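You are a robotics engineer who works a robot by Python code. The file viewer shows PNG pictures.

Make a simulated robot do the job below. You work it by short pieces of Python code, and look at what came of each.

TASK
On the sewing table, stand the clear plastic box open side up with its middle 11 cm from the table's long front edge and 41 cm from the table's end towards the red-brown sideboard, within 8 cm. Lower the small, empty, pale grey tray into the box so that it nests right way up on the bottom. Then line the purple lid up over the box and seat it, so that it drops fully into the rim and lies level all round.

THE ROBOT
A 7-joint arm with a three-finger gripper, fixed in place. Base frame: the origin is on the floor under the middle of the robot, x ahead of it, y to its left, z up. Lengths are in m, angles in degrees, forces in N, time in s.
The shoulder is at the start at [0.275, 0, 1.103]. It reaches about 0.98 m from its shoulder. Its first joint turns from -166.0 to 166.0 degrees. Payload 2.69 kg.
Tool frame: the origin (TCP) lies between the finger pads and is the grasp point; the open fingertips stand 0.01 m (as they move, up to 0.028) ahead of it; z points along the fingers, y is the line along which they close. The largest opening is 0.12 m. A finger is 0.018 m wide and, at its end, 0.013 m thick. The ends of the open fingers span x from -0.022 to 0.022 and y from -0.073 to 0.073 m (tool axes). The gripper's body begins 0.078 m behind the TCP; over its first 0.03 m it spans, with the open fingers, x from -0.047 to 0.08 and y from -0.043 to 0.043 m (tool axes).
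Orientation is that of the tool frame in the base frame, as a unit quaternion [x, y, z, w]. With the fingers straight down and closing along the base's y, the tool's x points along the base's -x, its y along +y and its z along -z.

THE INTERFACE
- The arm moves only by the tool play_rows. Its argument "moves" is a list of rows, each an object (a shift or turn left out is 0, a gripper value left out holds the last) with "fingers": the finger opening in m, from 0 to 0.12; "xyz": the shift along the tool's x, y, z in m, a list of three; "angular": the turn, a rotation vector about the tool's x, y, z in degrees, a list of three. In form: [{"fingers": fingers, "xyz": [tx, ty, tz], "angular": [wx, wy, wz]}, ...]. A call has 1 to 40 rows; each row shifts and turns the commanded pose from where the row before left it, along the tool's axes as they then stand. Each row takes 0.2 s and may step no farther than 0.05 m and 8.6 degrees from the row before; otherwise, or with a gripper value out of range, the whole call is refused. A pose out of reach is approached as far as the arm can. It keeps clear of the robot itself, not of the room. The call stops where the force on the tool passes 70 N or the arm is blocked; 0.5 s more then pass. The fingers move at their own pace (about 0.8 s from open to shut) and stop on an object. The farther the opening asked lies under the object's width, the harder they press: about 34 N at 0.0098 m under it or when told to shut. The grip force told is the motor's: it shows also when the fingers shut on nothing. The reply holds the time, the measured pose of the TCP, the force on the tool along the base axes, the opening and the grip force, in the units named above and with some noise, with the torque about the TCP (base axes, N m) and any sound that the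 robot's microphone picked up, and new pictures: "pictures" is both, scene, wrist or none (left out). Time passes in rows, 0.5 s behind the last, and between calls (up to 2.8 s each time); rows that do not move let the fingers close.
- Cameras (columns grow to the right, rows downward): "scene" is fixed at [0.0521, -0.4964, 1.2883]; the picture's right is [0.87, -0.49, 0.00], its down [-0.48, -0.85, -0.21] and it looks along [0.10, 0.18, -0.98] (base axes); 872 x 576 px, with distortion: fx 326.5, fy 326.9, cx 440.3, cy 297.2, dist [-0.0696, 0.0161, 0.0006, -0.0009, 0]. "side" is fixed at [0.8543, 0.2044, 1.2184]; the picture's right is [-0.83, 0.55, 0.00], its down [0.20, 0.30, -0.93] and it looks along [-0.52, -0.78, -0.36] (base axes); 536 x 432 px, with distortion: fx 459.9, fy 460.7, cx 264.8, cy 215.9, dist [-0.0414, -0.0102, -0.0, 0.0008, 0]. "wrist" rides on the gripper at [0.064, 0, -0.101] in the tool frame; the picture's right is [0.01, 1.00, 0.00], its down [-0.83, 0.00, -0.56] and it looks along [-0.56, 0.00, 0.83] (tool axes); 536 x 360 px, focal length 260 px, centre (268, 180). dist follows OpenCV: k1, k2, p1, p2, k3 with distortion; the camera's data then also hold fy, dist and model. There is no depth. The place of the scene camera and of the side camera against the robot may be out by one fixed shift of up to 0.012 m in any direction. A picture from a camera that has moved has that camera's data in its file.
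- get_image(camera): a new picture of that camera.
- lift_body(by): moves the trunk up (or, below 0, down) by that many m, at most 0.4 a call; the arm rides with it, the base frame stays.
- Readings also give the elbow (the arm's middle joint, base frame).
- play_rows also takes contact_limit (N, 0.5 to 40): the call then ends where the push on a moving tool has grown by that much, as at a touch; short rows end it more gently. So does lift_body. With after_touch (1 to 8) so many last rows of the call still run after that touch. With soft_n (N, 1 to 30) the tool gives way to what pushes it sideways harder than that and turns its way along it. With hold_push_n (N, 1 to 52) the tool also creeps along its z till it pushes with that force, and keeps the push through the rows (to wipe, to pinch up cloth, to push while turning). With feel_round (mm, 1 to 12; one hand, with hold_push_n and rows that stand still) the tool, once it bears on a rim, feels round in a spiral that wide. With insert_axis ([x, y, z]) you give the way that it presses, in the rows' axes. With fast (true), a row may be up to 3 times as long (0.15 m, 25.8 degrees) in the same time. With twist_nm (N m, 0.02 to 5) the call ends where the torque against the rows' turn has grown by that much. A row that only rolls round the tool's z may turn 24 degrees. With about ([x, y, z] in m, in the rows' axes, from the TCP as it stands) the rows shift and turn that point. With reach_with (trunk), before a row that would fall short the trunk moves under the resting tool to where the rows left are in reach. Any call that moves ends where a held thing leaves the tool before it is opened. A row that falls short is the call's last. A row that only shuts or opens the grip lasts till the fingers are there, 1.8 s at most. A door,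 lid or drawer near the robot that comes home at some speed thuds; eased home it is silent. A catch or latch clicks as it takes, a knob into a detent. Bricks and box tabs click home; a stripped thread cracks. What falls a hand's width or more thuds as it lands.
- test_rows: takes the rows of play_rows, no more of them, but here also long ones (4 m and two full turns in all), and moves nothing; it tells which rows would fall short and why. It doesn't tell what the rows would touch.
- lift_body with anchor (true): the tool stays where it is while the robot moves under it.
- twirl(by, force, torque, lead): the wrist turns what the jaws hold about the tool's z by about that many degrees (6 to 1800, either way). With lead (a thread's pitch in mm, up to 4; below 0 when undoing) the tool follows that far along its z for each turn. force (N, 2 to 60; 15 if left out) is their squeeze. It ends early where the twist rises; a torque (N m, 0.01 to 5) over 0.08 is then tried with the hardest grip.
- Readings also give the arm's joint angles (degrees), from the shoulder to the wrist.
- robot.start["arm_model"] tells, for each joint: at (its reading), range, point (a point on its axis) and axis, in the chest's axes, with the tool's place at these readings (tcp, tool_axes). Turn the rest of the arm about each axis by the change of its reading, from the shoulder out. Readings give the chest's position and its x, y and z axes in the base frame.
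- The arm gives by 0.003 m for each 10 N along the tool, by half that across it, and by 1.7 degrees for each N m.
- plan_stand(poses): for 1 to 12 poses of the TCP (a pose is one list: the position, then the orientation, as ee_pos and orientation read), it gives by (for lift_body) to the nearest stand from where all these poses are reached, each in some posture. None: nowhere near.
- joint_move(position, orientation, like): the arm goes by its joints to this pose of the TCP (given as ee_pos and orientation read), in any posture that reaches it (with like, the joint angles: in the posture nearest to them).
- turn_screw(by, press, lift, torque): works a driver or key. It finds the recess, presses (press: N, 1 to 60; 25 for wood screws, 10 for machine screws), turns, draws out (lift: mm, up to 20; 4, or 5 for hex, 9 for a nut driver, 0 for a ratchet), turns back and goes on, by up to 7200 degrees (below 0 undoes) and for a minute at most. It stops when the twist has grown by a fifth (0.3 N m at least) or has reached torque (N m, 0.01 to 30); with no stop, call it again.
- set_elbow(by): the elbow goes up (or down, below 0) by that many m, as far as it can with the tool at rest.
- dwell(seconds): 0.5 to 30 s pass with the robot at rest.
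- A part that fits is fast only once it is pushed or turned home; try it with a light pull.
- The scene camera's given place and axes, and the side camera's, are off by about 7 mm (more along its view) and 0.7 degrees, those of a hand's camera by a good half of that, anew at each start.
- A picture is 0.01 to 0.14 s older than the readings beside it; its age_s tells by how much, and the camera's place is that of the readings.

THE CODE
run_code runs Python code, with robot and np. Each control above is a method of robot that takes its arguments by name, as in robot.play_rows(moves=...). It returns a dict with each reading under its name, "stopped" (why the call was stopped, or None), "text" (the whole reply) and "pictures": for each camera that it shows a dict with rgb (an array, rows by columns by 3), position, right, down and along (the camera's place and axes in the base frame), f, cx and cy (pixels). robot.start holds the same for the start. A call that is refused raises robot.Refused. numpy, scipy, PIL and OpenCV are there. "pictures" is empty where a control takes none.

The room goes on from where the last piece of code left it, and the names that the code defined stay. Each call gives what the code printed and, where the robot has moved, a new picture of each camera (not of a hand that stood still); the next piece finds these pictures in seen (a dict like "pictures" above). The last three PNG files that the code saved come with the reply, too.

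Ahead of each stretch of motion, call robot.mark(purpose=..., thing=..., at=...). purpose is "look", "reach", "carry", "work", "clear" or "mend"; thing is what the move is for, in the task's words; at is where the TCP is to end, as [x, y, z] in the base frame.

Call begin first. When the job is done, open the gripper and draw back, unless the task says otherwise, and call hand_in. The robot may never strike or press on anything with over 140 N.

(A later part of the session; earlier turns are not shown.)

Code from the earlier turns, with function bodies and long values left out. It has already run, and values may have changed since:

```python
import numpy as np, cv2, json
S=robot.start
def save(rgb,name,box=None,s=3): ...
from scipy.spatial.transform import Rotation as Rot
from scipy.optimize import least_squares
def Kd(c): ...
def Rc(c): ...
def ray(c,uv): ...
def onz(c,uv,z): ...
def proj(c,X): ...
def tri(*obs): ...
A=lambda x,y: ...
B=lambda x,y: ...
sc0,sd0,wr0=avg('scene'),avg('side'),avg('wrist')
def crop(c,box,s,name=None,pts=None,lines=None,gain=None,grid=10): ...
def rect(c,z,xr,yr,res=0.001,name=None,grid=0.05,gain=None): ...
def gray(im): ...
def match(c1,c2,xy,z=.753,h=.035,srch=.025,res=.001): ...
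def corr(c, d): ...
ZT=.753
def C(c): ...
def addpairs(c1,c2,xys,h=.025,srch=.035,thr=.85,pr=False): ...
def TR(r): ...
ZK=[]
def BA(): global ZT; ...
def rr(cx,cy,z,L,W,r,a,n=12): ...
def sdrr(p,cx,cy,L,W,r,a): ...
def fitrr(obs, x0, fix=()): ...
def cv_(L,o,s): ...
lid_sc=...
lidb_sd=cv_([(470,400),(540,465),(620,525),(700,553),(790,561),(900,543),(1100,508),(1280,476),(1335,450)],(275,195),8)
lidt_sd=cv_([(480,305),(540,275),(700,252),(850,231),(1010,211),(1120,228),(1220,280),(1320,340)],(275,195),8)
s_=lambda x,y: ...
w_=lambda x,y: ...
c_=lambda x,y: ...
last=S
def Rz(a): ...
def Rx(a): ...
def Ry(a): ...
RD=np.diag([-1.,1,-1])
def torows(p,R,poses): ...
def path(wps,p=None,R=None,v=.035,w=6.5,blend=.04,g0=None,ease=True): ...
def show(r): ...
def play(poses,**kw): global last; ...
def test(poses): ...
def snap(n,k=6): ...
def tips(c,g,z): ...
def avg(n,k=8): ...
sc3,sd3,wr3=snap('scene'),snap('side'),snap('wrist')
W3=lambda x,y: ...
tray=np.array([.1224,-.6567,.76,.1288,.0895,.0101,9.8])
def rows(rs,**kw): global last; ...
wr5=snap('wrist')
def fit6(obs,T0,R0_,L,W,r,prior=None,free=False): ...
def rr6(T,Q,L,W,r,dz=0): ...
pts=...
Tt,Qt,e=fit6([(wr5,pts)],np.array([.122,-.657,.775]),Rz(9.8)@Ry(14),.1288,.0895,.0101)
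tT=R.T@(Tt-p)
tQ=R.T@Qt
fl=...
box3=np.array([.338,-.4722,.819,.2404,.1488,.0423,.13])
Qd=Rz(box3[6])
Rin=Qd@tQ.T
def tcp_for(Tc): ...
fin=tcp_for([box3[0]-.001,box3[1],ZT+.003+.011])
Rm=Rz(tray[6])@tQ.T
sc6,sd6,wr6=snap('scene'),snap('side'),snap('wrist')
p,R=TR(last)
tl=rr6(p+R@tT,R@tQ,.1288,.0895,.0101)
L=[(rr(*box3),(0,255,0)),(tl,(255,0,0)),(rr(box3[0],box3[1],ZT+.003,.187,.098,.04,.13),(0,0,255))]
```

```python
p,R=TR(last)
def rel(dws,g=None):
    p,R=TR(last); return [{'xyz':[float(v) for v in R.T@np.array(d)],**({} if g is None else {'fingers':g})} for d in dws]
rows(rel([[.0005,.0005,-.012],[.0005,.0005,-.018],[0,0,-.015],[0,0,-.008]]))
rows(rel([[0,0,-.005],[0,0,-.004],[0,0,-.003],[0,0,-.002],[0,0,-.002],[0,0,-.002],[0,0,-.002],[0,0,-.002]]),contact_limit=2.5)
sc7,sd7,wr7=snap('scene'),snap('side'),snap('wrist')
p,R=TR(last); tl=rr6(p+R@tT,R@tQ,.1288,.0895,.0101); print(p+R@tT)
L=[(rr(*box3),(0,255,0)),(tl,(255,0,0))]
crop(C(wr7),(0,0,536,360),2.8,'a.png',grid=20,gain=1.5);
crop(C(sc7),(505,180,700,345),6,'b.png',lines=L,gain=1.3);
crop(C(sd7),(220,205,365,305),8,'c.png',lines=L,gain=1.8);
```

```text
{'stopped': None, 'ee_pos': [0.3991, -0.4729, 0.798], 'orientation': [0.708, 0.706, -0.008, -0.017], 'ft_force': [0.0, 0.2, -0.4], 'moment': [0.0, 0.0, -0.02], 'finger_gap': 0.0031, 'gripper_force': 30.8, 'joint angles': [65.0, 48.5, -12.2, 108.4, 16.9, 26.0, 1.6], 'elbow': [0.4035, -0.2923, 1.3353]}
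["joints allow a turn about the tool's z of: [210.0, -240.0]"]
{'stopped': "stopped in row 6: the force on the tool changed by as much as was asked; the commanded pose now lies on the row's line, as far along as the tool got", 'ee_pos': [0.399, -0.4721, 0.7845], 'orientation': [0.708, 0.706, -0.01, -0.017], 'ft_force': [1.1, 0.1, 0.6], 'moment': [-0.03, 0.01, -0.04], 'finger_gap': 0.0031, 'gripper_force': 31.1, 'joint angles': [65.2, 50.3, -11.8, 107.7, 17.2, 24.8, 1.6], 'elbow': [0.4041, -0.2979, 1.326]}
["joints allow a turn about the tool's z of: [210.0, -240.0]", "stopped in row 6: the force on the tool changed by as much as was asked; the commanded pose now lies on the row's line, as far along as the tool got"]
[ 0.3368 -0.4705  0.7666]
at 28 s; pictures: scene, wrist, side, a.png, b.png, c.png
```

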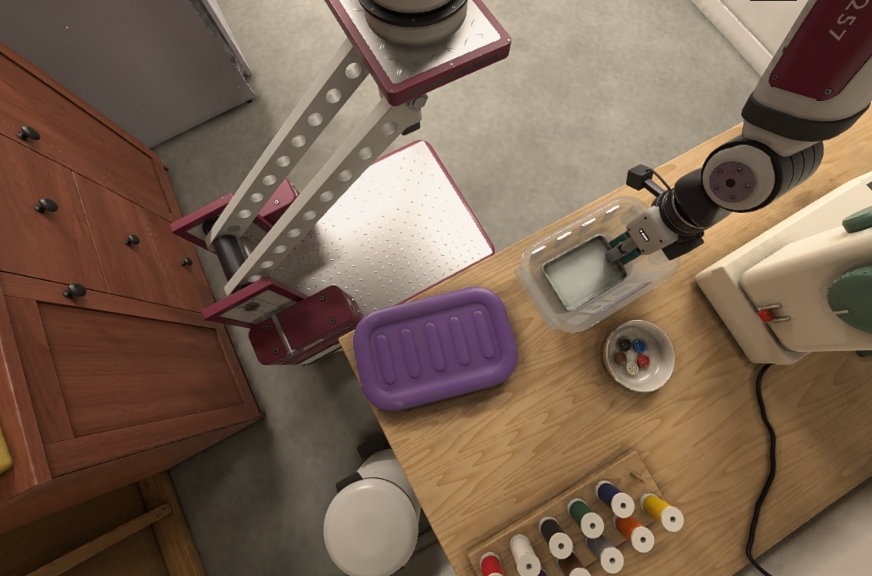

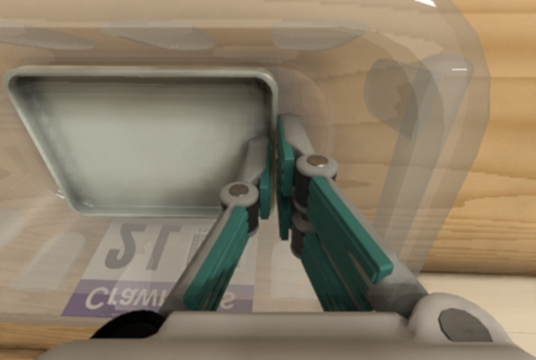

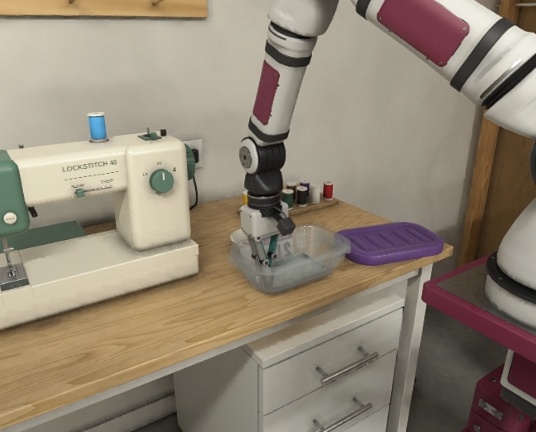

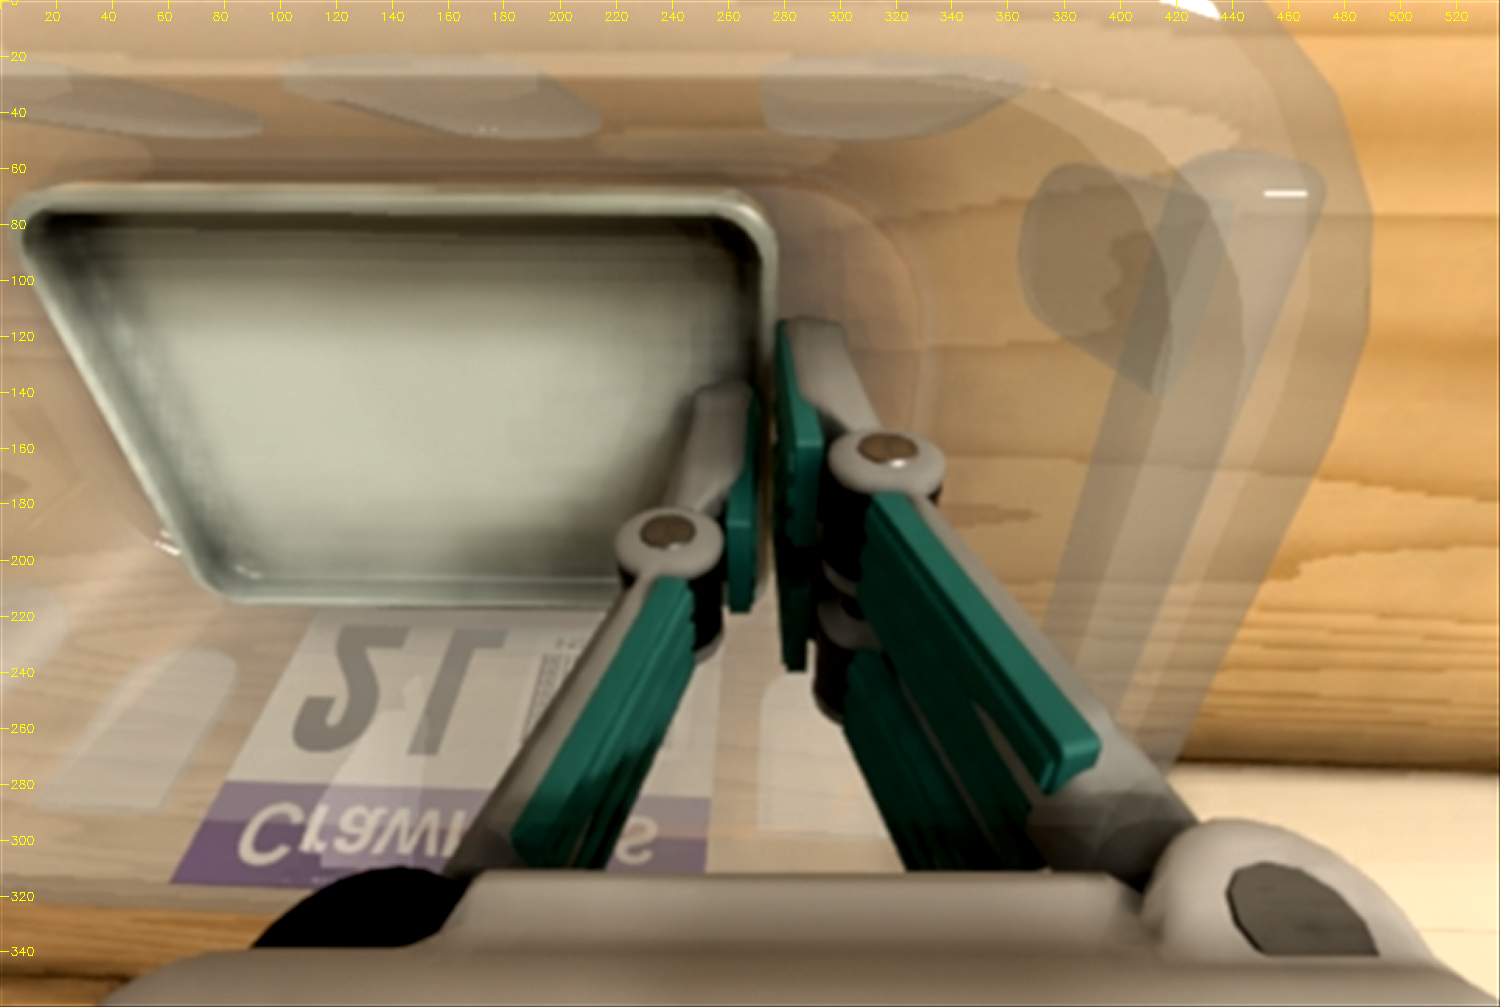

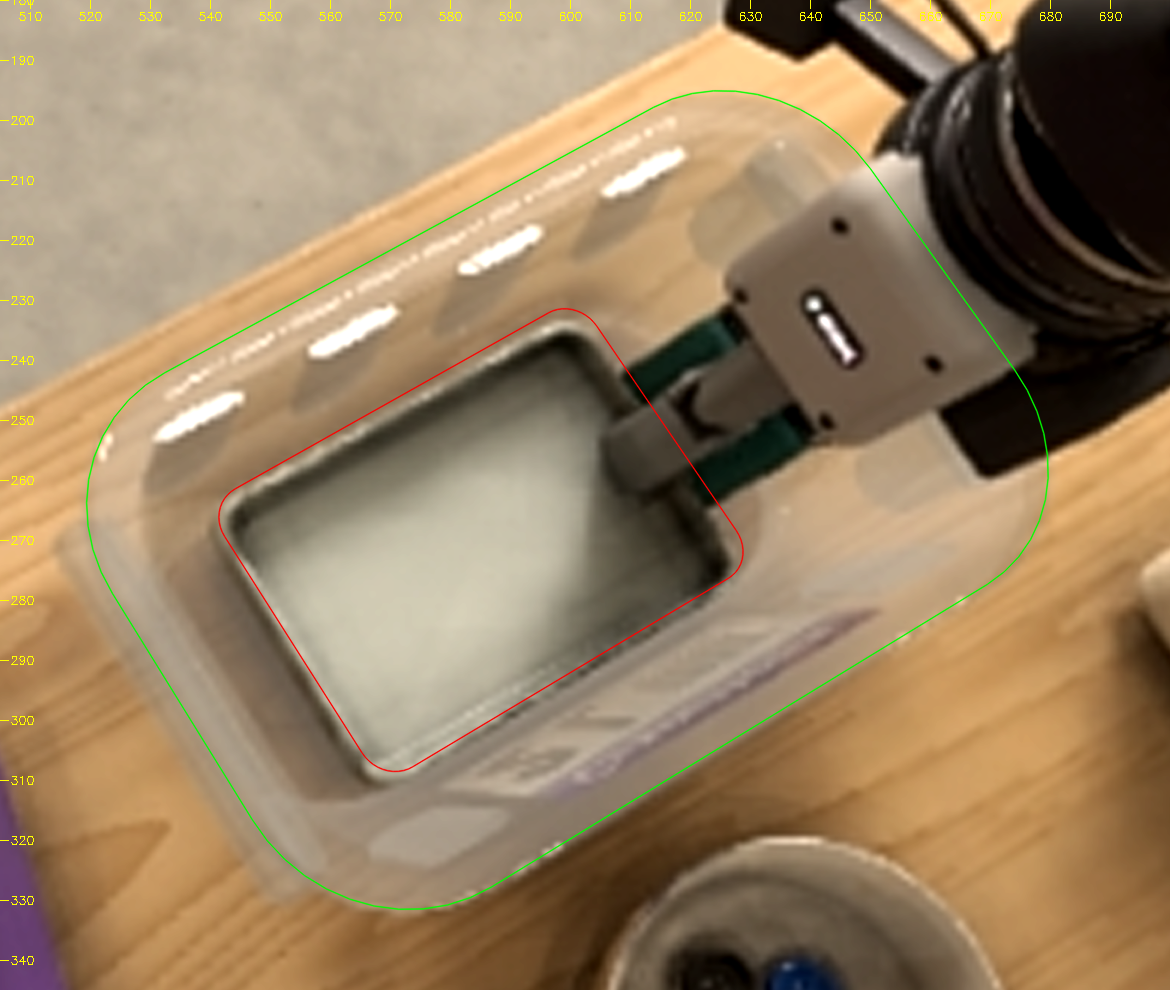

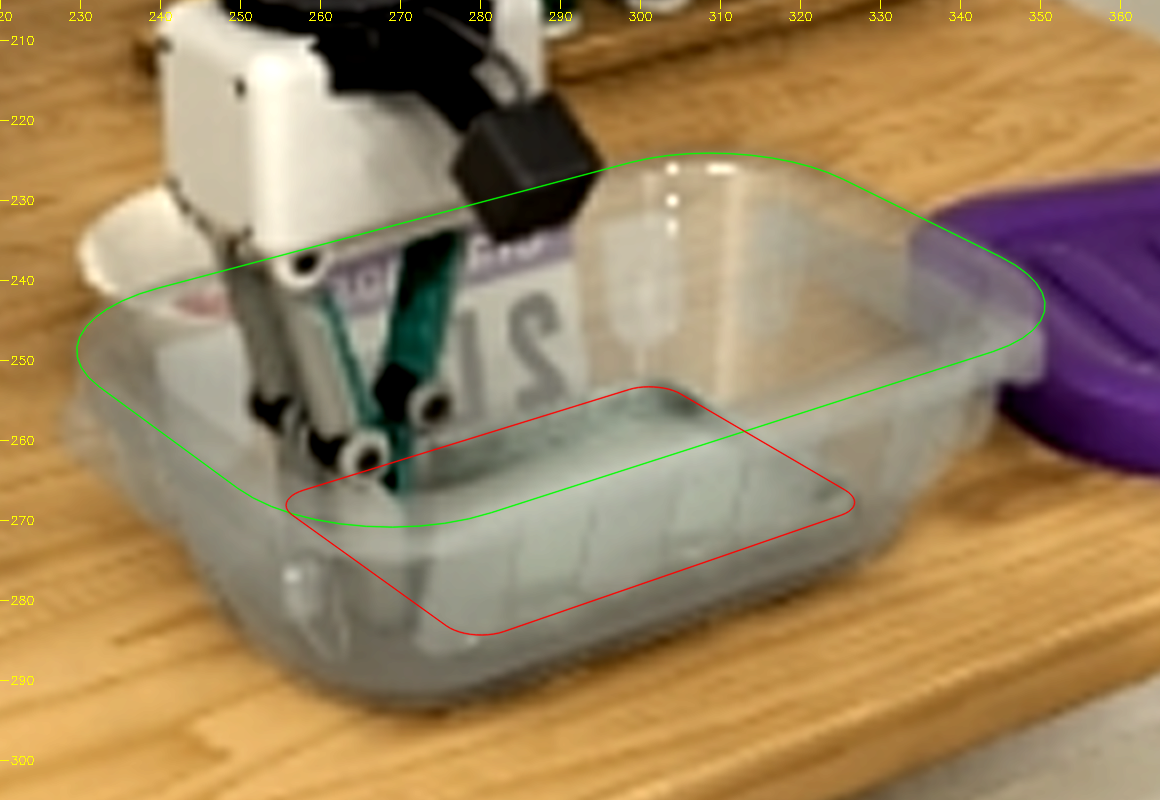

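```python
ZK.append((.7500,.0008)); BA()
lid,e=fitrr([(sc0,lid_sc)],[.06,-.46,.760,.25,.16,.04,-14],fix=(2,)); print('lid',lid,e)
print('lid bottom',*fitrr([(sc0,lid_sc),(sd0,lidb_sd)],lid))
print('lid top',*fitrr([(sc0,lid_sc),(sd0,lidt_sd)],lid))
print('corner',onz(C(sc0),(338,338),ZT),[onz(C(sc0),u,ZT) for u in [(655,168),(417,500),(505,249.3)]])
print('scene cam in side pic',proj(sd0,sc0['position']))
AM=S['arm_model']; CH=np.array([.2758,-.0004,1.1018])
def fk(q):
    pts=[np.array(x) for x in AM['point']]; ax=[np.array(a)/np.linalg.norm(a) for a in AM['axis']]
    tcp=np.array(AM['tcp']); Rt_=np.array(AM['tool_axes']).T
    for i in range(7):
        M=Rot.from_rotvec(ax[i]*np.radians(q[i]-AM['at'][i])).as_matrix(); o=pts[i]
        for j in range(i+1,7): pts[j]=o+M@(pts[j]-o); ax[j]=M@ax[j]
        tcp=o+M@(tcp-o); Rt_=M@Rt_
    return tcp+CH,Rt_,np.array(pts)+CH
def ik(p,R,q0):
    q0=np.array(q0,float)
    def f(q):
        t,Q,_=fk(q); return np.r_[(t-p)*1000,np.degrees(Rot.from_matrix(Q.T@R).as_rotvec())*5,(q-q0)*.02]
    return least_squares(f,q0).x
def sim(poses,q=None,every=3):
    q=np.array(last['joint angles'] if q is None else q,float)
    for i,(p,R,g) in enumerate(poses):
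        q=ik(p,R,q); t,Q,pts=fk(q)
        seg=np.array([pts[3]+(pts[5]-pts[3])*s for s in np.linspace(0,1,12)])
        if i%every==0 or i==len(poses)-1: print(i,np.round(p,3),np.round(q),'wrist',pts[5].round(2),'cam dist %.2f'%np.linalg.norm(seg-sc0['position'],axis=1).min())
    return q
def dirv(a): return np.array([np.cos(np.radians(a)),np.sin(np.radians(a)),0])
nl=dirv(lid[6]+90); Rpush=Rz(lid[6])@RD
pc=np.array([lid[0],lid[1],ZT+.006+.026])-nl*(lid[4]/2+.014)
p,R=TR(last)
P1=path([(p+[0,0,.085],R,.012),(np.array([.2,-.57,.865]),Rz(-45)@RD,0.),(pc-nl*.02+[.01,0,.04],Rpush,0.),(pc-nl*.012,Rpush,0.),(pc+nl*.03,Rpush,0.)])
q=sim(P1)
def Rpinch(a,tilt): return Rz(a+90)@Rx(-(90-tilt))@RD
lid2=lid.copy(); lid2[:2]+=nl[:2]*.03
def corner_c(l): return np.array([l[0],l[1],0])+Rz(l[6])@np.array([-(l[3]/2-l[5]),l[4]/2-l[5],0])
BETA=-50; d=dirv(lid[6]+BETA); Rq=Rpinch(lid[6]+BETA,2); print(Rq)
gp=corner_c(lid2)-d*(lid[5]-.018+.028); gp[2]=ZT+.012; print(gp)
P2=path([(pc+nl*.022+[0,0,.06],Rpush,0.),(gp-d*.04+[0,0,.08],Rpinch(lid[6]+BETA,25),.06),(gp-d*.05,Rq,.06),(gp,Rq,.06)],p=pc+nl*.03,R=Rpush)
q=sim(P2,q)
lid3=lid.copy(); lid3[:2]=box3[:2]; lid3[6]=0; d3=dirv(BETA)
g3=corner_c(lid3)-d3*(lid[5]-.018+.028); g3[2]=.845
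P3=path([(gp+[0,0,.1],Rq,None),(g3+[0,0,.03],Rpinch(BETA,12),None),(g3-[0,0,.03],Rpinch(BETA,5),None)],p=gp,R=Rq)
q=sim(P3,q)
test([(pp_,R_,None) for pp_,R_,g in (P1[3::4]+P2[3::3]+P2[-1:]+P3[3::4]+P3[-1:])]);
```

```text
scene [-2.59   -6.6624  5.739 ] [-0.6061 -0.4195 -0.4514]
side [-1.2543  2.9474 -6.8748] [-0.0874  0.1268 -0.2045]
wrist [-1.9695 -2.6565 -4.6427] [ 0.1062 -0.3155  0.0885]
ZT 0.7495015680255164 0.0005786829655884289 rms 0.4729161943317085 179
lid [  0.0561  -0.4599   0.76     0.2511   0.1626   0.0491 -14.5979] 0.0007181319257970962
lid bottom [  0.0559  -0.4593   0.7534   0.253    0.1655   0.0504 -14.2723] 0.001035664849591593
lid top [  0.0562  -0.4606   0.771    0.2447   0.1594   0.0476 -14.4485] 0.0008331222055671168
corner [-0.0768 -0.3707  0.7495] [array([ 0.5789, -0.371 ,  0.7495]), array([-0.0791, -0.6499,  0.7495]), array([ 0.2419, -0.3727,  0.7495])]
scene cam in side pic [[400.7461   2.28  ]]
0 [ 0.399 -0.472  0.798] [ 65.  49. -12. 108.  17.  26.   2.] wrist [ 0.41 -0.47  1.03] cam dist 0.38
3 [ 0.375 -0.484  0.867] [ 67.  41. -14. 108.  13.  33.  -4.] wrist [ 0.38 -0.49  1.1 ] cam dist 0.35
6 [ 0.289 -0.526  0.867] [ 82.  43.  -7. 102.   7.  35. -28.] wrist [ 0.29 -0.53  1.1 ] cam dist 0.27
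9 [ 0.201 -0.565  0.863] [ 97.  48.  -1.  92.   1.  40. -53.] wrist [ 0.2  -0.56  1.1 ] cam dist 0.19
12 [ 0.099 -0.571  0.838] [110.  53.   4.  85.  -5.  42. -78.] wrist [ 0.1  -0.57  1.07] cam dist 0.14
15 [ 0.034 -0.554  0.792] [118.  59.   7.  82.  -9.  39. -93.] wrist [ 0.03 -0.55  1.03] cam dist 0.14
17 [ 0.04  -0.523  0.782] [118.  57.   6.  90.  -9.  34. -93.] wrist [ 0.04 -0.52  1.02] cam dist 0.15
[[-0.9033 -0.015   0.4287]
 [-0.429   0.0315 -0.9028]
 [ 0.     -0.9994 -0.0349]]
[-0.0275 -0.3271  0.7615]
0 [ 0.039 -0.525  0.795] [118.  56.   6.  90.  -9.  35. -93.] wrist [ 0.04 -0.52  1.03] cam dist 0.15
3 [ 0.028 -0.501  0.842] [ 127.   47.   12.  101.   -9.   27. -101.] wrist [ 0.02 -0.47  1.07] cam dist 0.16
6 [ 0.006 -0.439  0.842] [ 156.   47.   32.  118.  -16.    6. -120.] wrist [-0.02 -0.34  1.05] cam dist 0.27
9 [-0.015 -0.377  0.842] [ 188.   62.   51.  124.  -31.    3. -137.] wrist [-0.06 -0.23  1.02] cam dist 0.40
12 [-0.036 -0.315  0.842] [ 213.   87.   65.  121.  -38.   23. -162.] wrist [-0.11 -0.13  0.96] cam dist 0.52
15 [-0.047 -0.286  0.8  ] [ 225.  111.   68.  109.  -34.   43. -184.] wrist [-0.15 -0.08  0.85] cam dist 0.63
18 [-0.033 -0.315  0.762] [ 224.  125.   68.  100.  -31.   49. -194.] wrist [-0.13 -0.1   0.77] cam dist 0.68
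19 [-0.028 -0.327  0.762] [ 223.  126.   68.  100.  -32.   48. -194.] wrist [-0.13 -0.11  0.77] cam dist 0.67
0 [-0.028 -0.327  0.775] [ 223.  124.   68.  102.  -32.   47. -193.] wrist [-0.13 -0.11  0.78] cam dist 0.66
3 [-0.013 -0.331  0.855] [ 223.  117.   71.  113.  -30.   40. -185.] wrist [-0.12 -0.12  0.87] cam dist 0.59
6 [ 0.079 -0.356  0.867] [ 217.  112.   67.  125.  -34.   28. -180.] wrist [-0.04 -0.16  0.89] cam dist 0.53
9 [ 0.178 -0.382  0.873] [ 204.  105.   62.  134.  -38.   11. -175.] wrist [ 0.04 -0.2   0.91] cam dist 0.48
12 [ 0.224 -0.395  0.828] [ 202.  115.   57.  130.  -41.   13. -181.] wrist [ 0.07 -0.22  0.85] cam dist 0.52
13 [ 0.224 -0.395  0.815] [ 205.  119.   56.  127.  -41.   16. -183.] wrist [ 0.07 -0.22  0.84] cam dist 0.53
would fall short: row 7, 8, 9, 10, 11, 12, 13, 14, 15 (row 7: joint 1 at its end (1 is at the shoulder); short by 0.048 m and 14.0 degrees; another posture of the arm reaches the last pose; with reach_with the robot looks for a place from which the rows are in reach)
at 28 s; pictures: scene, wrist, side
```

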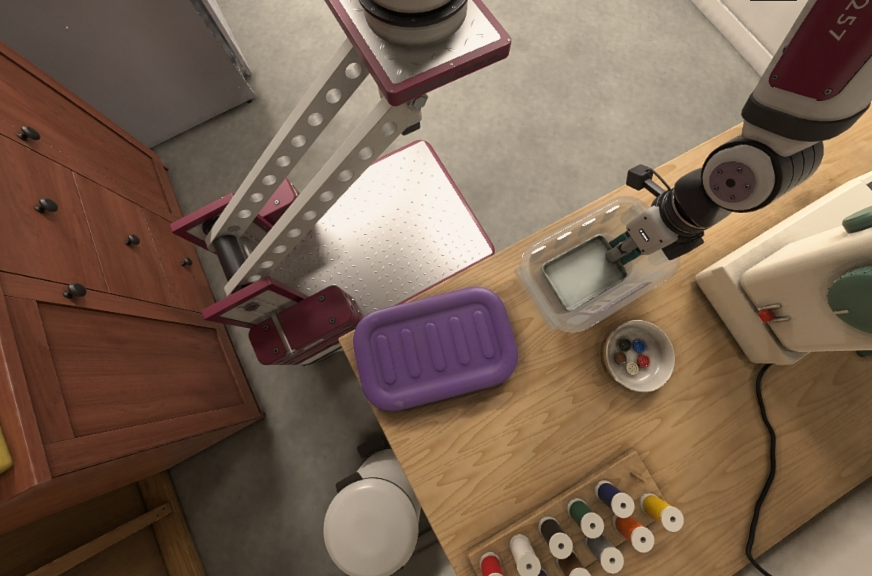

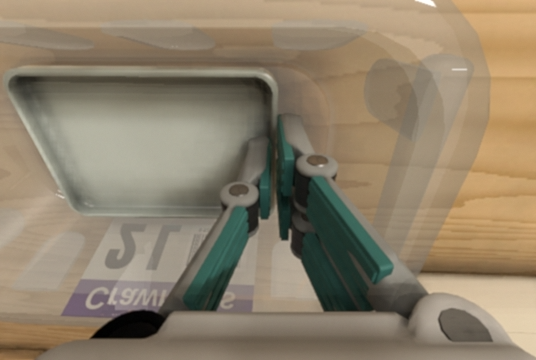

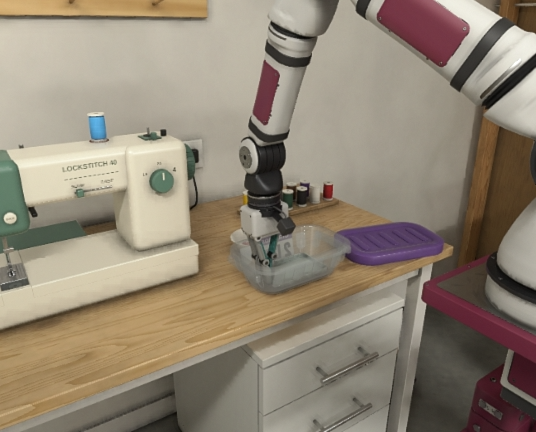

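```python
LO=np.array([r[0] for r in AM['range']]);HI=np.array([r[1] for r in AM['range']])
_pts=np.array(AM['point']);_ax=np.array([np.array(a)/np.linalg.norm(a) for a in AM['axis']]);_at=np.array(AM['at']);_tcp=np.array(AM['tcp']);_Rt=np.array(AM['tool_axes']).T
def rod(a,t):
    K=np.array([[0,-a[2],a[1]],[a[2],0,-a[0]],[-a[1],a[0],0]]); return np.eye(3)+np.sin(t)*K+(1-np.cos(t))*K@K
def fkj(q):
    M=np.eye(3);t=np.zeros(3);Ps=[];As=[]
    for i in range(7):
        Ps.append(M@_pts[i]+t);As.append(M@_ax[i])
        Ri=rod(_ax[i],np.radians(q[i]-_at[i])); t=t+M@(_pts[i]-Ri@_pts[i]); M=M@Ri
    p=M@_tcp+t; Ps=np.array(Ps);As=np.array(As)
    return p+CH,M@_Rt,Ps+CH,np.r_[np.cross(As,p-Ps).T,As.T]
def ikn(p,R,q,fix=None,it=40):
    q=np.array(q,float)
    for k in range(it):
        t,Q,Ps,J=fkj(q); e=np.r_[p-t,Rot.from_matrix(R@Q.T).as_rotvec()*.3]; J=J*np.array([1,1,1,.3,.3,.3])[:,None]
        if np.linalg.norm(e)<2e-4: return (q+180)%360-180
        if fix is not None: J[:,fix]=0
        dq=J.T@np.linalg.solve(J@J.T+1e-4*np.eye(6),e); m=np.abs(dq).max()
        q+=np.degrees(dq*min(1,.5/m))
    return None
rng=np.random.default_rng(0)
def sols(p,R,n=120):
    out=[]
    for i in range(n):
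        q0=rng.uniform(LO,HI); q0[0]=rng.choice([60,80,100,120,135,150,160]); q0[1]=rng.uniform(20,100)
        q=ikn(p,R,q0,fix=0)
        if q is not None and (q>=LO).all() and (q<=HI).all() and q[1]>0 and not any(np.abs(q-o).max()<3 for o in out): out.append(q)
    return sorted(out,key=lambda q:(q[0],q[5]))
for nm,Rf in(('pair below',np.eye(3)),('pair above',Rz(180))):
  for beta in(-50,-35):
    d=dirv(lid[6]+beta); g=corner_c(lid2)-d*(lid[5]+.01); g[2]=ZT+.012
    print(nm,beta,'pick')
    for q in sols(g,Rpinch(lid[6]+beta,2)@Rf): Ps=fkj(q)[2]; print('  ',q.round(),'elbow',Ps[3].round(2),'wrist',Ps[5].round(2))
    d=dirv(beta); g=corner_c(lid3)-d*(lid[5]+.01); g[2]=.82
    print(nm,beta,'place')
    for q in sols(g,Rpinch(beta,5)@Rf): Ps=fkj(q)[2]; print('  ',q.round(),'elbow',Ps[3].round(2),'wrist',Ps[5].round(2))
```

```text
pair below -50 pick
   [ 150.   84.  -15.  100.  -88. -103.  -93.] elbow [-0.07 -0.19  1.11] wrist [-0.13 -0.11  0.77]
   [150.  84. -15. 100.  92. 103.  87.] elbow [-0.07 -0.19  1.11] wrist [-0.13 -0.11  0.77]
   [160.  82.  -4. 100. -96. -92. -93.] elbow [-0.1  -0.13  1.12] wrist [-0.13 -0.11  0.77]
   [160.  82.  -5. 100.  84.  92.  87.] elbow [-0.1  -0.13  1.12] wrist [-0.13 -0.11  0.77]
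pair below -50 place
   [ 120.   75.  -12.  128.  -76. -102. -109.] elbow [ 0.07 -0.33  1.17] wrist [ 0.07 -0.22  0.84]
   [120.  75. -12. 128. 104. 102.  71.] elbow [ 0.07 -0.33  1.17] wrist [ 0.07 -0.22  0.84]
   [ 135.   73.    2.  128.  -83.  -86. -112.] elbow [ 0.   -0.27  1.18] wrist [ 0.07 -0.22  0.84]
   [135.  73.   2. 128.  97.  86.  68.] elbow [ 0.   -0.27  1.18] wrist [ 0.07 -0.22  0.84]
   [ 150.   76.   15.  128.  -88.  -70. -113.] elbow [-0.06 -0.2   1.17] wrist [ 0.07 -0.22  0.84]
   [150.  76.  15. 128.  92.  70.  67.] elbow [-0.06 -0.2   1.17] wrist [ 0.07 -0.22  0.84]
   [ 160.   79.   23.  128.  -92.  -58. -113.] elbow [-0.09 -0.15  1.14] wrist [ 0.07 -0.22  0.84]
   [160.  79.  23. 128.  88.  58.  67.] elbow [-0.09 -0.15  1.14] wrist [ 0.07 -0.22  0.84]
pair below -35 pick
   [ 150.   86.  -15.   86. -100. -104.  -84.] elbow [-0.07 -0.19  1.1 ] wrist [-0.19 -0.16  0.77]
   [150.  86. -15.  86.  80. 104.  96.] elbow [-0.07 -0.19  1.1 ] wrist [-0.19 -0.16  0.77]
   [ 160.   84.   -2.   86. -110.  -93.  -81.] elbow [-0.1  -0.13  1.11] wrist [-0.19 -0.16  0.77]
   [160.  84.  -2.  86.  70.  93.  99.] elbow [-0.1  -0.13  1.11] wrist [-0.19 -0.16  0.77]
pair below -35 place
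   [120.  73. -13. 117. -90. -98. -99.] elbow [ 0.07 -0.33  1.18] wrist [ 0.02 -0.27  0.84]
   [120.  73. -13. 117.  90.  98.  81.] elbow [ 0.07 -0.33  1.18] wrist [ 0.02 -0.27  0.84]
   [135.  72.   2. 117. -98. -82. -98.] elbow [ 0.   -0.27  1.19] wrist [ 0.02 -0.27  0.84]
   [135.  72.   2. 117.  82.  82.  82.] elbow [ 0.   -0.27  1.19] wrist [ 0.02 -0.27  0.84]
   [ 150.   74.   17.  117. -108.  -66.  -94.] elbow [-0.05 -0.2   1.18] wrist [ 0.02 -0.27  0.84]
   [150.  74.  17. 117.  72.  66.  86.] elbow [-0.05 -0.2   1.18] wrist [ 0.02 -0.27  0.84]
   [ 160.   78.   27.  117. -116.  -55.  -89.] elbow [-0.09 -0.15  1.15] wrist [ 0.02 -0.27  0.84]
   [160.  78.  27. 117.  64.  55.  91.] elbow [-0.09 -0.15  1.15] wrist [ 0.02 -0.27  0.84]
pair above -50 pick
   [ 150.   84.  -15.  100.  -88. -103.   87.] elbow [-0.07 -0.19  1.11] wrist [-0.13 -0.11  0.77]
   [150.  84. -15. 100.  92. 103. -93.] elbow [-0.07 -0.19  1.11] wrist [-0.13 -0.11  0.77]
   [160.  82.  -4. 100. -96. -92.  87.] elbow [-0.1  -0.13  1.12] wrist [-0.13 -0.11  0.77]
   [160.  82.  -5. 100.  84.  92. -93.] elbow [-0.1  -0.13  1.12] wrist [-0.13 -0.11  0.77]
pair above -50 place
   [ 120.   75.  -12.  128.  -76. -102.   71.] elbow [ 0.07 -0.33  1.17] wrist [ 0.07 -0.22  0.84]
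   [ 120.   75.  -12.  128.  104.  102. -109.] elbow [ 0.07 -0.33  1.17] wrist [ 0.07 -0.22  0.84]
   [135.  73.   2. 128. -83. -86.  68.] elbow [ 0.   -0.27  1.18] wrist [ 0.07 -0.22  0.84]
   [ 135.   73.    2.  128.   97.   86. -112.] elbow [ 0.   -0.27  1.18] wrist [ 0.07 -0.22  0.84]
   [150.  75.  15. 128. -88. -70.  67.] elbow [-0.06 -0.2   1.17] wrist [ 0.07 -0.22  0.84]
   [ 150.   75.   15.  128.   92.   70. -113.] elbow [-0.06 -0.2   1.17] wrist [ 0.07 -0.22  0.84]
   [160.  79.  23. 128. -92. -58.  67.] elbow [-0.09 -0.15  1.14] wrist [ 0.07 -0.22  0.84]
   [ 160.   79.   23.  128.   88.   58. -113.] elbow [-0.09 -0.15  1.14] wrist [ 0.07 -0.22  0.84]
pair above -35 pick
   [ 150.   86.  -15.   86. -100. -104.   96.] elbow [-0.07 -0.19  1.1 ] wrist [-0.19 -0.16  0.77]
   [150.  86. -15.  86.  80. 104. -84.] elbow [-0.07 -0.19  1.1 ] wrist [-0.19 -0.16  0.77]
   [ 160.   84.   -2.   86. -110.  -93.   99.] elbow [-0.1  -0.13  1.11] wrist [-0.19 -0.16  0.77]
   [160.  84.  -2.  86.  70.  93. -81.] elbow [-0.1  -0.13  1.11] wrist [-0.19 -0.16  0.77]
pair above -35 place
   [120.  73. -13. 117. -90. -98.  81.] elbow [ 0.07 -0.33  1.18] wrist [ 0.02 -0.27  0.84]
   [120.  73. -13. 117.  90.  98. -99.] elbow [ 0.07 -0.33  1.18] wrist [ 0.02 -0.27  0.84]
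   [135.  72.   2. 117. -98. -82.  82.] elbow [ 0.   -0.27  1.19] wrist [ 0.02 -0.27  0.84]
   [135.  72.   2. 117.  82.  82. -98.] elbow [ 0.   -0.27  1.19] wrist [ 0.02 -0.27  0.84]
   [ 150.   74.   17.  117. -108.  -66.   86.] elbow [-0.05 -0.2   1.18] wrist [ 0.02 -0.27  0.84]
   [150.  74.  17. 117.  72.  66. -94.] elbow [-0.05 -0.2   1.18] wrist [ 0.02 -0.27  0.84]
   [ 160.   78.   27.  117. -116.  -55.   91.] elbow [-0.09 -0.15  1.15] wrist [ 0.02 -0.27  0.84]
   [160.  78.  27. 117.  64.  55. -89.] elbow [-0.09 -0.15  1.15] wrist [ 0.02 -0.27  0.84]
at 28 s; pictures: none, as the robot has not moved
```

```python
def simn(poses,q=None,every=3):
    q=np.array(last['joint angles'] if q is None else q,float)
    for i,(p,R,g) in enumerate(poses):
        q1=ikn(p,R,q)
        if q1 is not None and q1[0]>160 or q1 is not None and q1[0]<0: q[0]=160; q1=ikn(p,R,q,fix=0)
        if q1 is None: print('fail',i); continue
        q=q1; pts=fkj(q)[2]
        if i%every==0 or i==len(poses)-1: print(i,np.round(p,3),np.round(q),'wrist',pts[5].round(2))
    return q
# two-point push with the sides of the open fingers
cs=np.array([.009,-.043,0]); cp=np.array([.022,.030,0])
best=min(np.arange(-130,-80,.1),key=lambda a:abs(nl@(Rz(a)@RD@(cp-cs)))); print(best)
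Rpush=Rz(best)@RD
pc=np.array([lid[0],lid[1],0])-nl*(lid[4]/2)-Rpush@((cs+cp)/2); pc[2]=ZT+.006+.027; print(pc)
p,R=TR(last)
P1=path([(p+[0,0,.085],R,.012),(np.array([.2,-.57,.865]),Rz(-100)@RD,.06),(pc-nl*.02+[.01,0,.04],Rpush,.06),(pc-nl*.012,Rpush,.06),(pc+nl*.03,Rpush,.06)])
q=simn(P1)
for BETA in(-50,-42):
    d=dirv(lid[6]+BETA); Rq=Rpinch(lid[6]+BETA,2)
    gp=corner_c(lid2)-d*(lid[5]-.018+.028); gp[2]=ZT+.012
    P2=path([(pc+nl*.022+[0,0,.06],Rpush,.06),(gp-d*.05+[0,0,.08],Rq,.06),(gp-d*.05,Rq,.06),(gp,Rq,.06)],p=pc+nl*.03,R=Rpush,w=7.5)
    q2=simn(P2,q)
    d3=dirv(BETA); g3=corner_c(lid3)-d3*(lid[5]-.018+.028); g3[2]=.845
    P3=path([(gp+[0,0,.1],Rq,None),(g3+[0,0,.03],Rpinch(BETA,12),None),(g3-[0,0,.03],Rpinch(BETA,5),None)],p=gp,R=Rq)
    simn(P3,q2)
    test([(pp_,R_,None) for pp_,R_,g in (P1[3::4]+P1[-1:]+P2[1::2]+P2[-1:]+P3[3::4]+P3[-1:])]);
```

```text
-114.70000000000087
[ 0.0351 -0.5554  0.7825]
0 [ 0.399 -0.472  0.798] [ 65.  49. -12. 108.  17.  26.   2.] wrist [ 0.41 -0.47  1.03]
3 [ 0.376 -0.483  0.866] [ 66.  41. -15. 108.  15.  33.   1.] wrist [ 0.38 -0.49  1.1 ]
6 [ 0.287 -0.527  0.867] [ 77.  44. -15. 102.  16.  37.  -6.] wrist [ 0.29 -0.53  1.1 ]
9 [ 0.194 -0.567  0.862] [ 88.  49. -15.  92.  17.  42. -10.] wrist [ 0.19 -0.57  1.1 ]
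12 [ 0.096 -0.573  0.837] [ 97.  55. -16.  84.  20.  44. -11.] wrist [ 0.1  -0.57  1.07]
15 [ 0.037 -0.557  0.792] [103.  60. -16.  82.  22.  41. -13.] wrist [ 0.04 -0.56  1.03]
17 [ 0.043 -0.526  0.783] [104.  58. -15.  89.  22.  36. -16.] wrist [ 0.04 -0.53  1.02]
0 [ 0.042 -0.528  0.796] [103.  57. -16.  89.  22.  37. -15.] wrist [ 0.04 -0.53  1.03]
3 [ 0.034 -0.516  0.842] [103.  48. -15.  99.  19.  27. -22.] wrist [ 0.06 -0.49  1.08]
6 [ 0.021 -0.478  0.842] [115.  42.  -2. 118.  14.  -4. -40.] wrist [ 0.07 -0.4   1.06]
9 [ 0.007 -0.44   0.842] [131.  43.   8. 132.  -5. -33. -48.] wrist [ 0.07 -0.3   1.02]
12 [-0.006 -0.402  0.842] [142.  50.   5. 138. -29. -59. -59.] wrist [ 0.04 -0.22  0.98]
15 [-0.02  -0.364  0.842] [151.  58.  -2. 134. -55. -76. -71.] wrist [-0.01 -0.15  0.93]
18 [-0.033 -0.326  0.842] [157.  65.  -8. 124. -78. -87. -81.] wrist [-0.07 -0.1   0.89]
21 [-0.046 -0.29   0.837] [160.  71. -11. 110. -96. -97. -89.] wrist [-0.14 -0.07  0.85]
24 [-0.042 -0.296  0.769] [159.  82. -10. 100. -96. -98. -93.] wrist [-0.14 -0.08  0.78]
26 [-0.028 -0.327  0.762] [157.  83.  -8. 100. -93. -96. -93.] wrist [-0.13 -0.11  0.77]
0 [-0.028 -0.327  0.775] [157.  81.  -8. 102. -94. -96. -93.] wrist [-0.13 -0.11  0.78]
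3 [-0.013 -0.331  0.855] [155.  69.  -9. 113. -94. -96. -92.] wrist [-0.12 -0.12  0.87]
6 [ 0.079 -0.356  0.867] [147.  64.  -7. 125. -92. -90. -99.] wrist [-0.04 -0.16  0.89]
9 [ 0.178 -0.382  0.873] [ 138.   61.   -2.  134.  -84.  -83. -105.] wrist [ 0.04 -0.2   0.91]
12 [ 0.224 -0.395  0.828] [ 135.   71.    2.  130.  -82.  -84. -111.] wrist [ 0.07 -0.22  0.85]
13 [ 0.224 -0.395  0.815] [ 136.   74.    2.  127.  -83.  -85. -112.] wrist [ 0.07 -0.22  0.84]
every row is in reach
0 [ 0.042 -0.528  0.796] [103.  57. -16.  89.  22.  37. -15.] wrist [ 0.04 -0.53  1.03]
3 [ 0.034 -0.517  0.842] [104.  48. -15.  99.  20.  28. -23.] wrist [ 0.05 -0.49  1.08]
6 [ 0.019 -0.482  0.842] [118.  42.   0. 117.  15.  -2. -42.] wrist [ 0.06 -0.4   1.06]
9 [ 0.004 -0.447  0.842] [138.  44.  15. 130.  -6. -29. -51.] wrist [ 0.05 -0.31  1.03]
12 [-0.011 -0.412  0.842] [151.  50.  14. 135. -32. -50. -60.] wrist [ 0.02 -0.23  0.98]
15 [-0.026 -0.377  0.842] [160.  57.   9. 131. -60. -64. -68.] wrist [-0.03 -0.16  0.94]
18 [-0.04  -0.342  0.842] [160.  64.  -2. 120. -82. -80. -73.] wrist [-0.09 -0.12  0.89]
21 [-0.055 -0.306  0.842] [160.  70.  -9. 106. -99. -94. -80.] wrist [-0.16 -0.1   0.86]
24 [-0.061 -0.291  0.789] [ 160.   80.  -10.   93. -104. -100.  -86.] wrist [-0.19 -0.09  0.8 ]
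27 [-0.035 -0.331  0.762] [ 157.   83.   -7.   93. -101.  -96.  -87.] wrist [-0.16 -0.13  0.77]
0 [-0.035 -0.331  0.775] [ 157.   81.   -8.   94. -101.  -96.  -87.] wrist [-0.16 -0.13  0.78]
3 [-0.02  -0.335  0.855] [ 155.   69.   -8.  106. -102.  -96.  -87.] wrist [-0.15 -0.14  0.87]
6 [ 0.072 -0.361  0.867] [147.  64.  -6. 118. -99. -89. -93.] wrist [-0.08 -0.18  0.89]
9 [ 0.171 -0.388  0.873] [138.  60.  -2. 128. -93. -81. -98.] wrist [ 0.01 -0.22  0.91]
12 [ 0.218 -0.4    0.828] [ 135.   70.    2.  124.  -91.  -81. -104.] wrist [ 0.04 -0.24  0.85]
13 [ 0.218 -0.4    0.815] [ 136.   73.    2.  122.  -91.  -82. -105.] wrist [ 0.04 -0.24  0.84]
every row is in reach
at 28 s; pictures: scene, wrist, side
```

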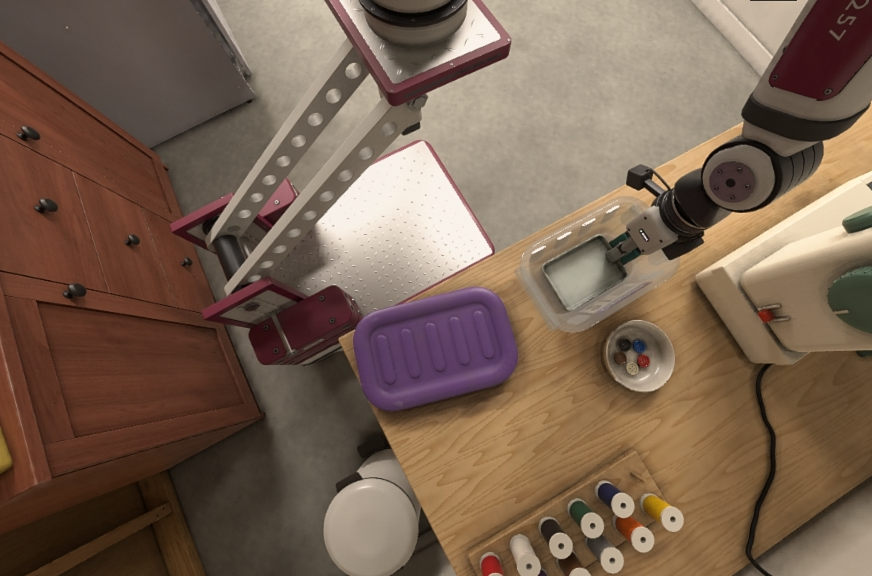

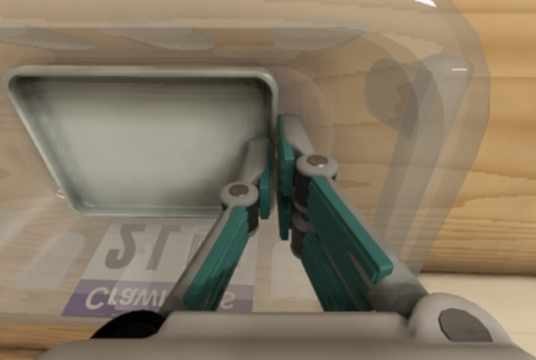

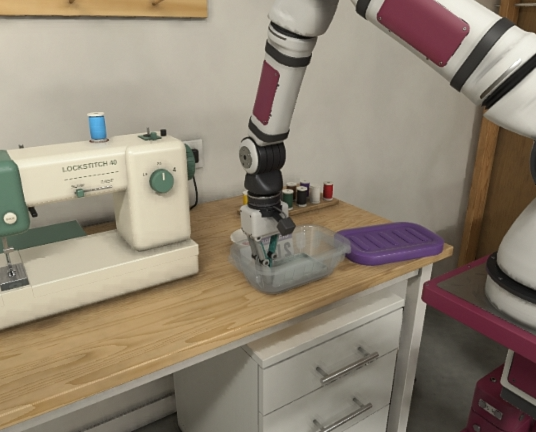

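```python
p,R=TR(last)
robot.mark(purpose='clear',thing='small pale grey tray',at=(p+[0,0,.075]).tolist())
rows([{'fingers':.011,'xyz':[0,0,-.0008]},{'fingers':.011},{'fingers':.011}]+rel([[0,0,.008],[0,0,.017],[0,0,.025],[0,0,.025]],.011))
sc8,sd8,wr8=snap('scene'),snap('side'),snap('wrist')
crop(C(wr8),(0,0,536,360),2.8,'a.png',grid=20,gain=1.5);
crop(C(sd8),(220,205,365,305),8,'c.png',lines=[(rr(*box3),(0,255,0))],gain=1.8);
crop(C(sc8),(505,180,700,345),6,'b.png',lines=[(rr(*box3),(0,255,0))],gain=1.3);
```

```text
{'stopped': None, 'ee_pos': [0.3991, -0.4739, 0.8601], 'orientation': [0.708, 0.706, -0.01, -0.018], 'ft_force': [0.4, -0.8, 0.1], 'moment': [0.01, 0.01, 0.0], 'finger_gap': 0.0109, 'gripper_force': 0.1, 'joint angles': [62.7, 41.4, -15.2, 108.9, 15.0, 32.8, 3.1], 'elbow': [0.4007, -0.2616, 1.3757]}
["joints allow a turn about the tool's z of: [210.0, -240.0]"]
at 30 s; pictures: scene, wrist, side, a.png, c.png, b.png
```

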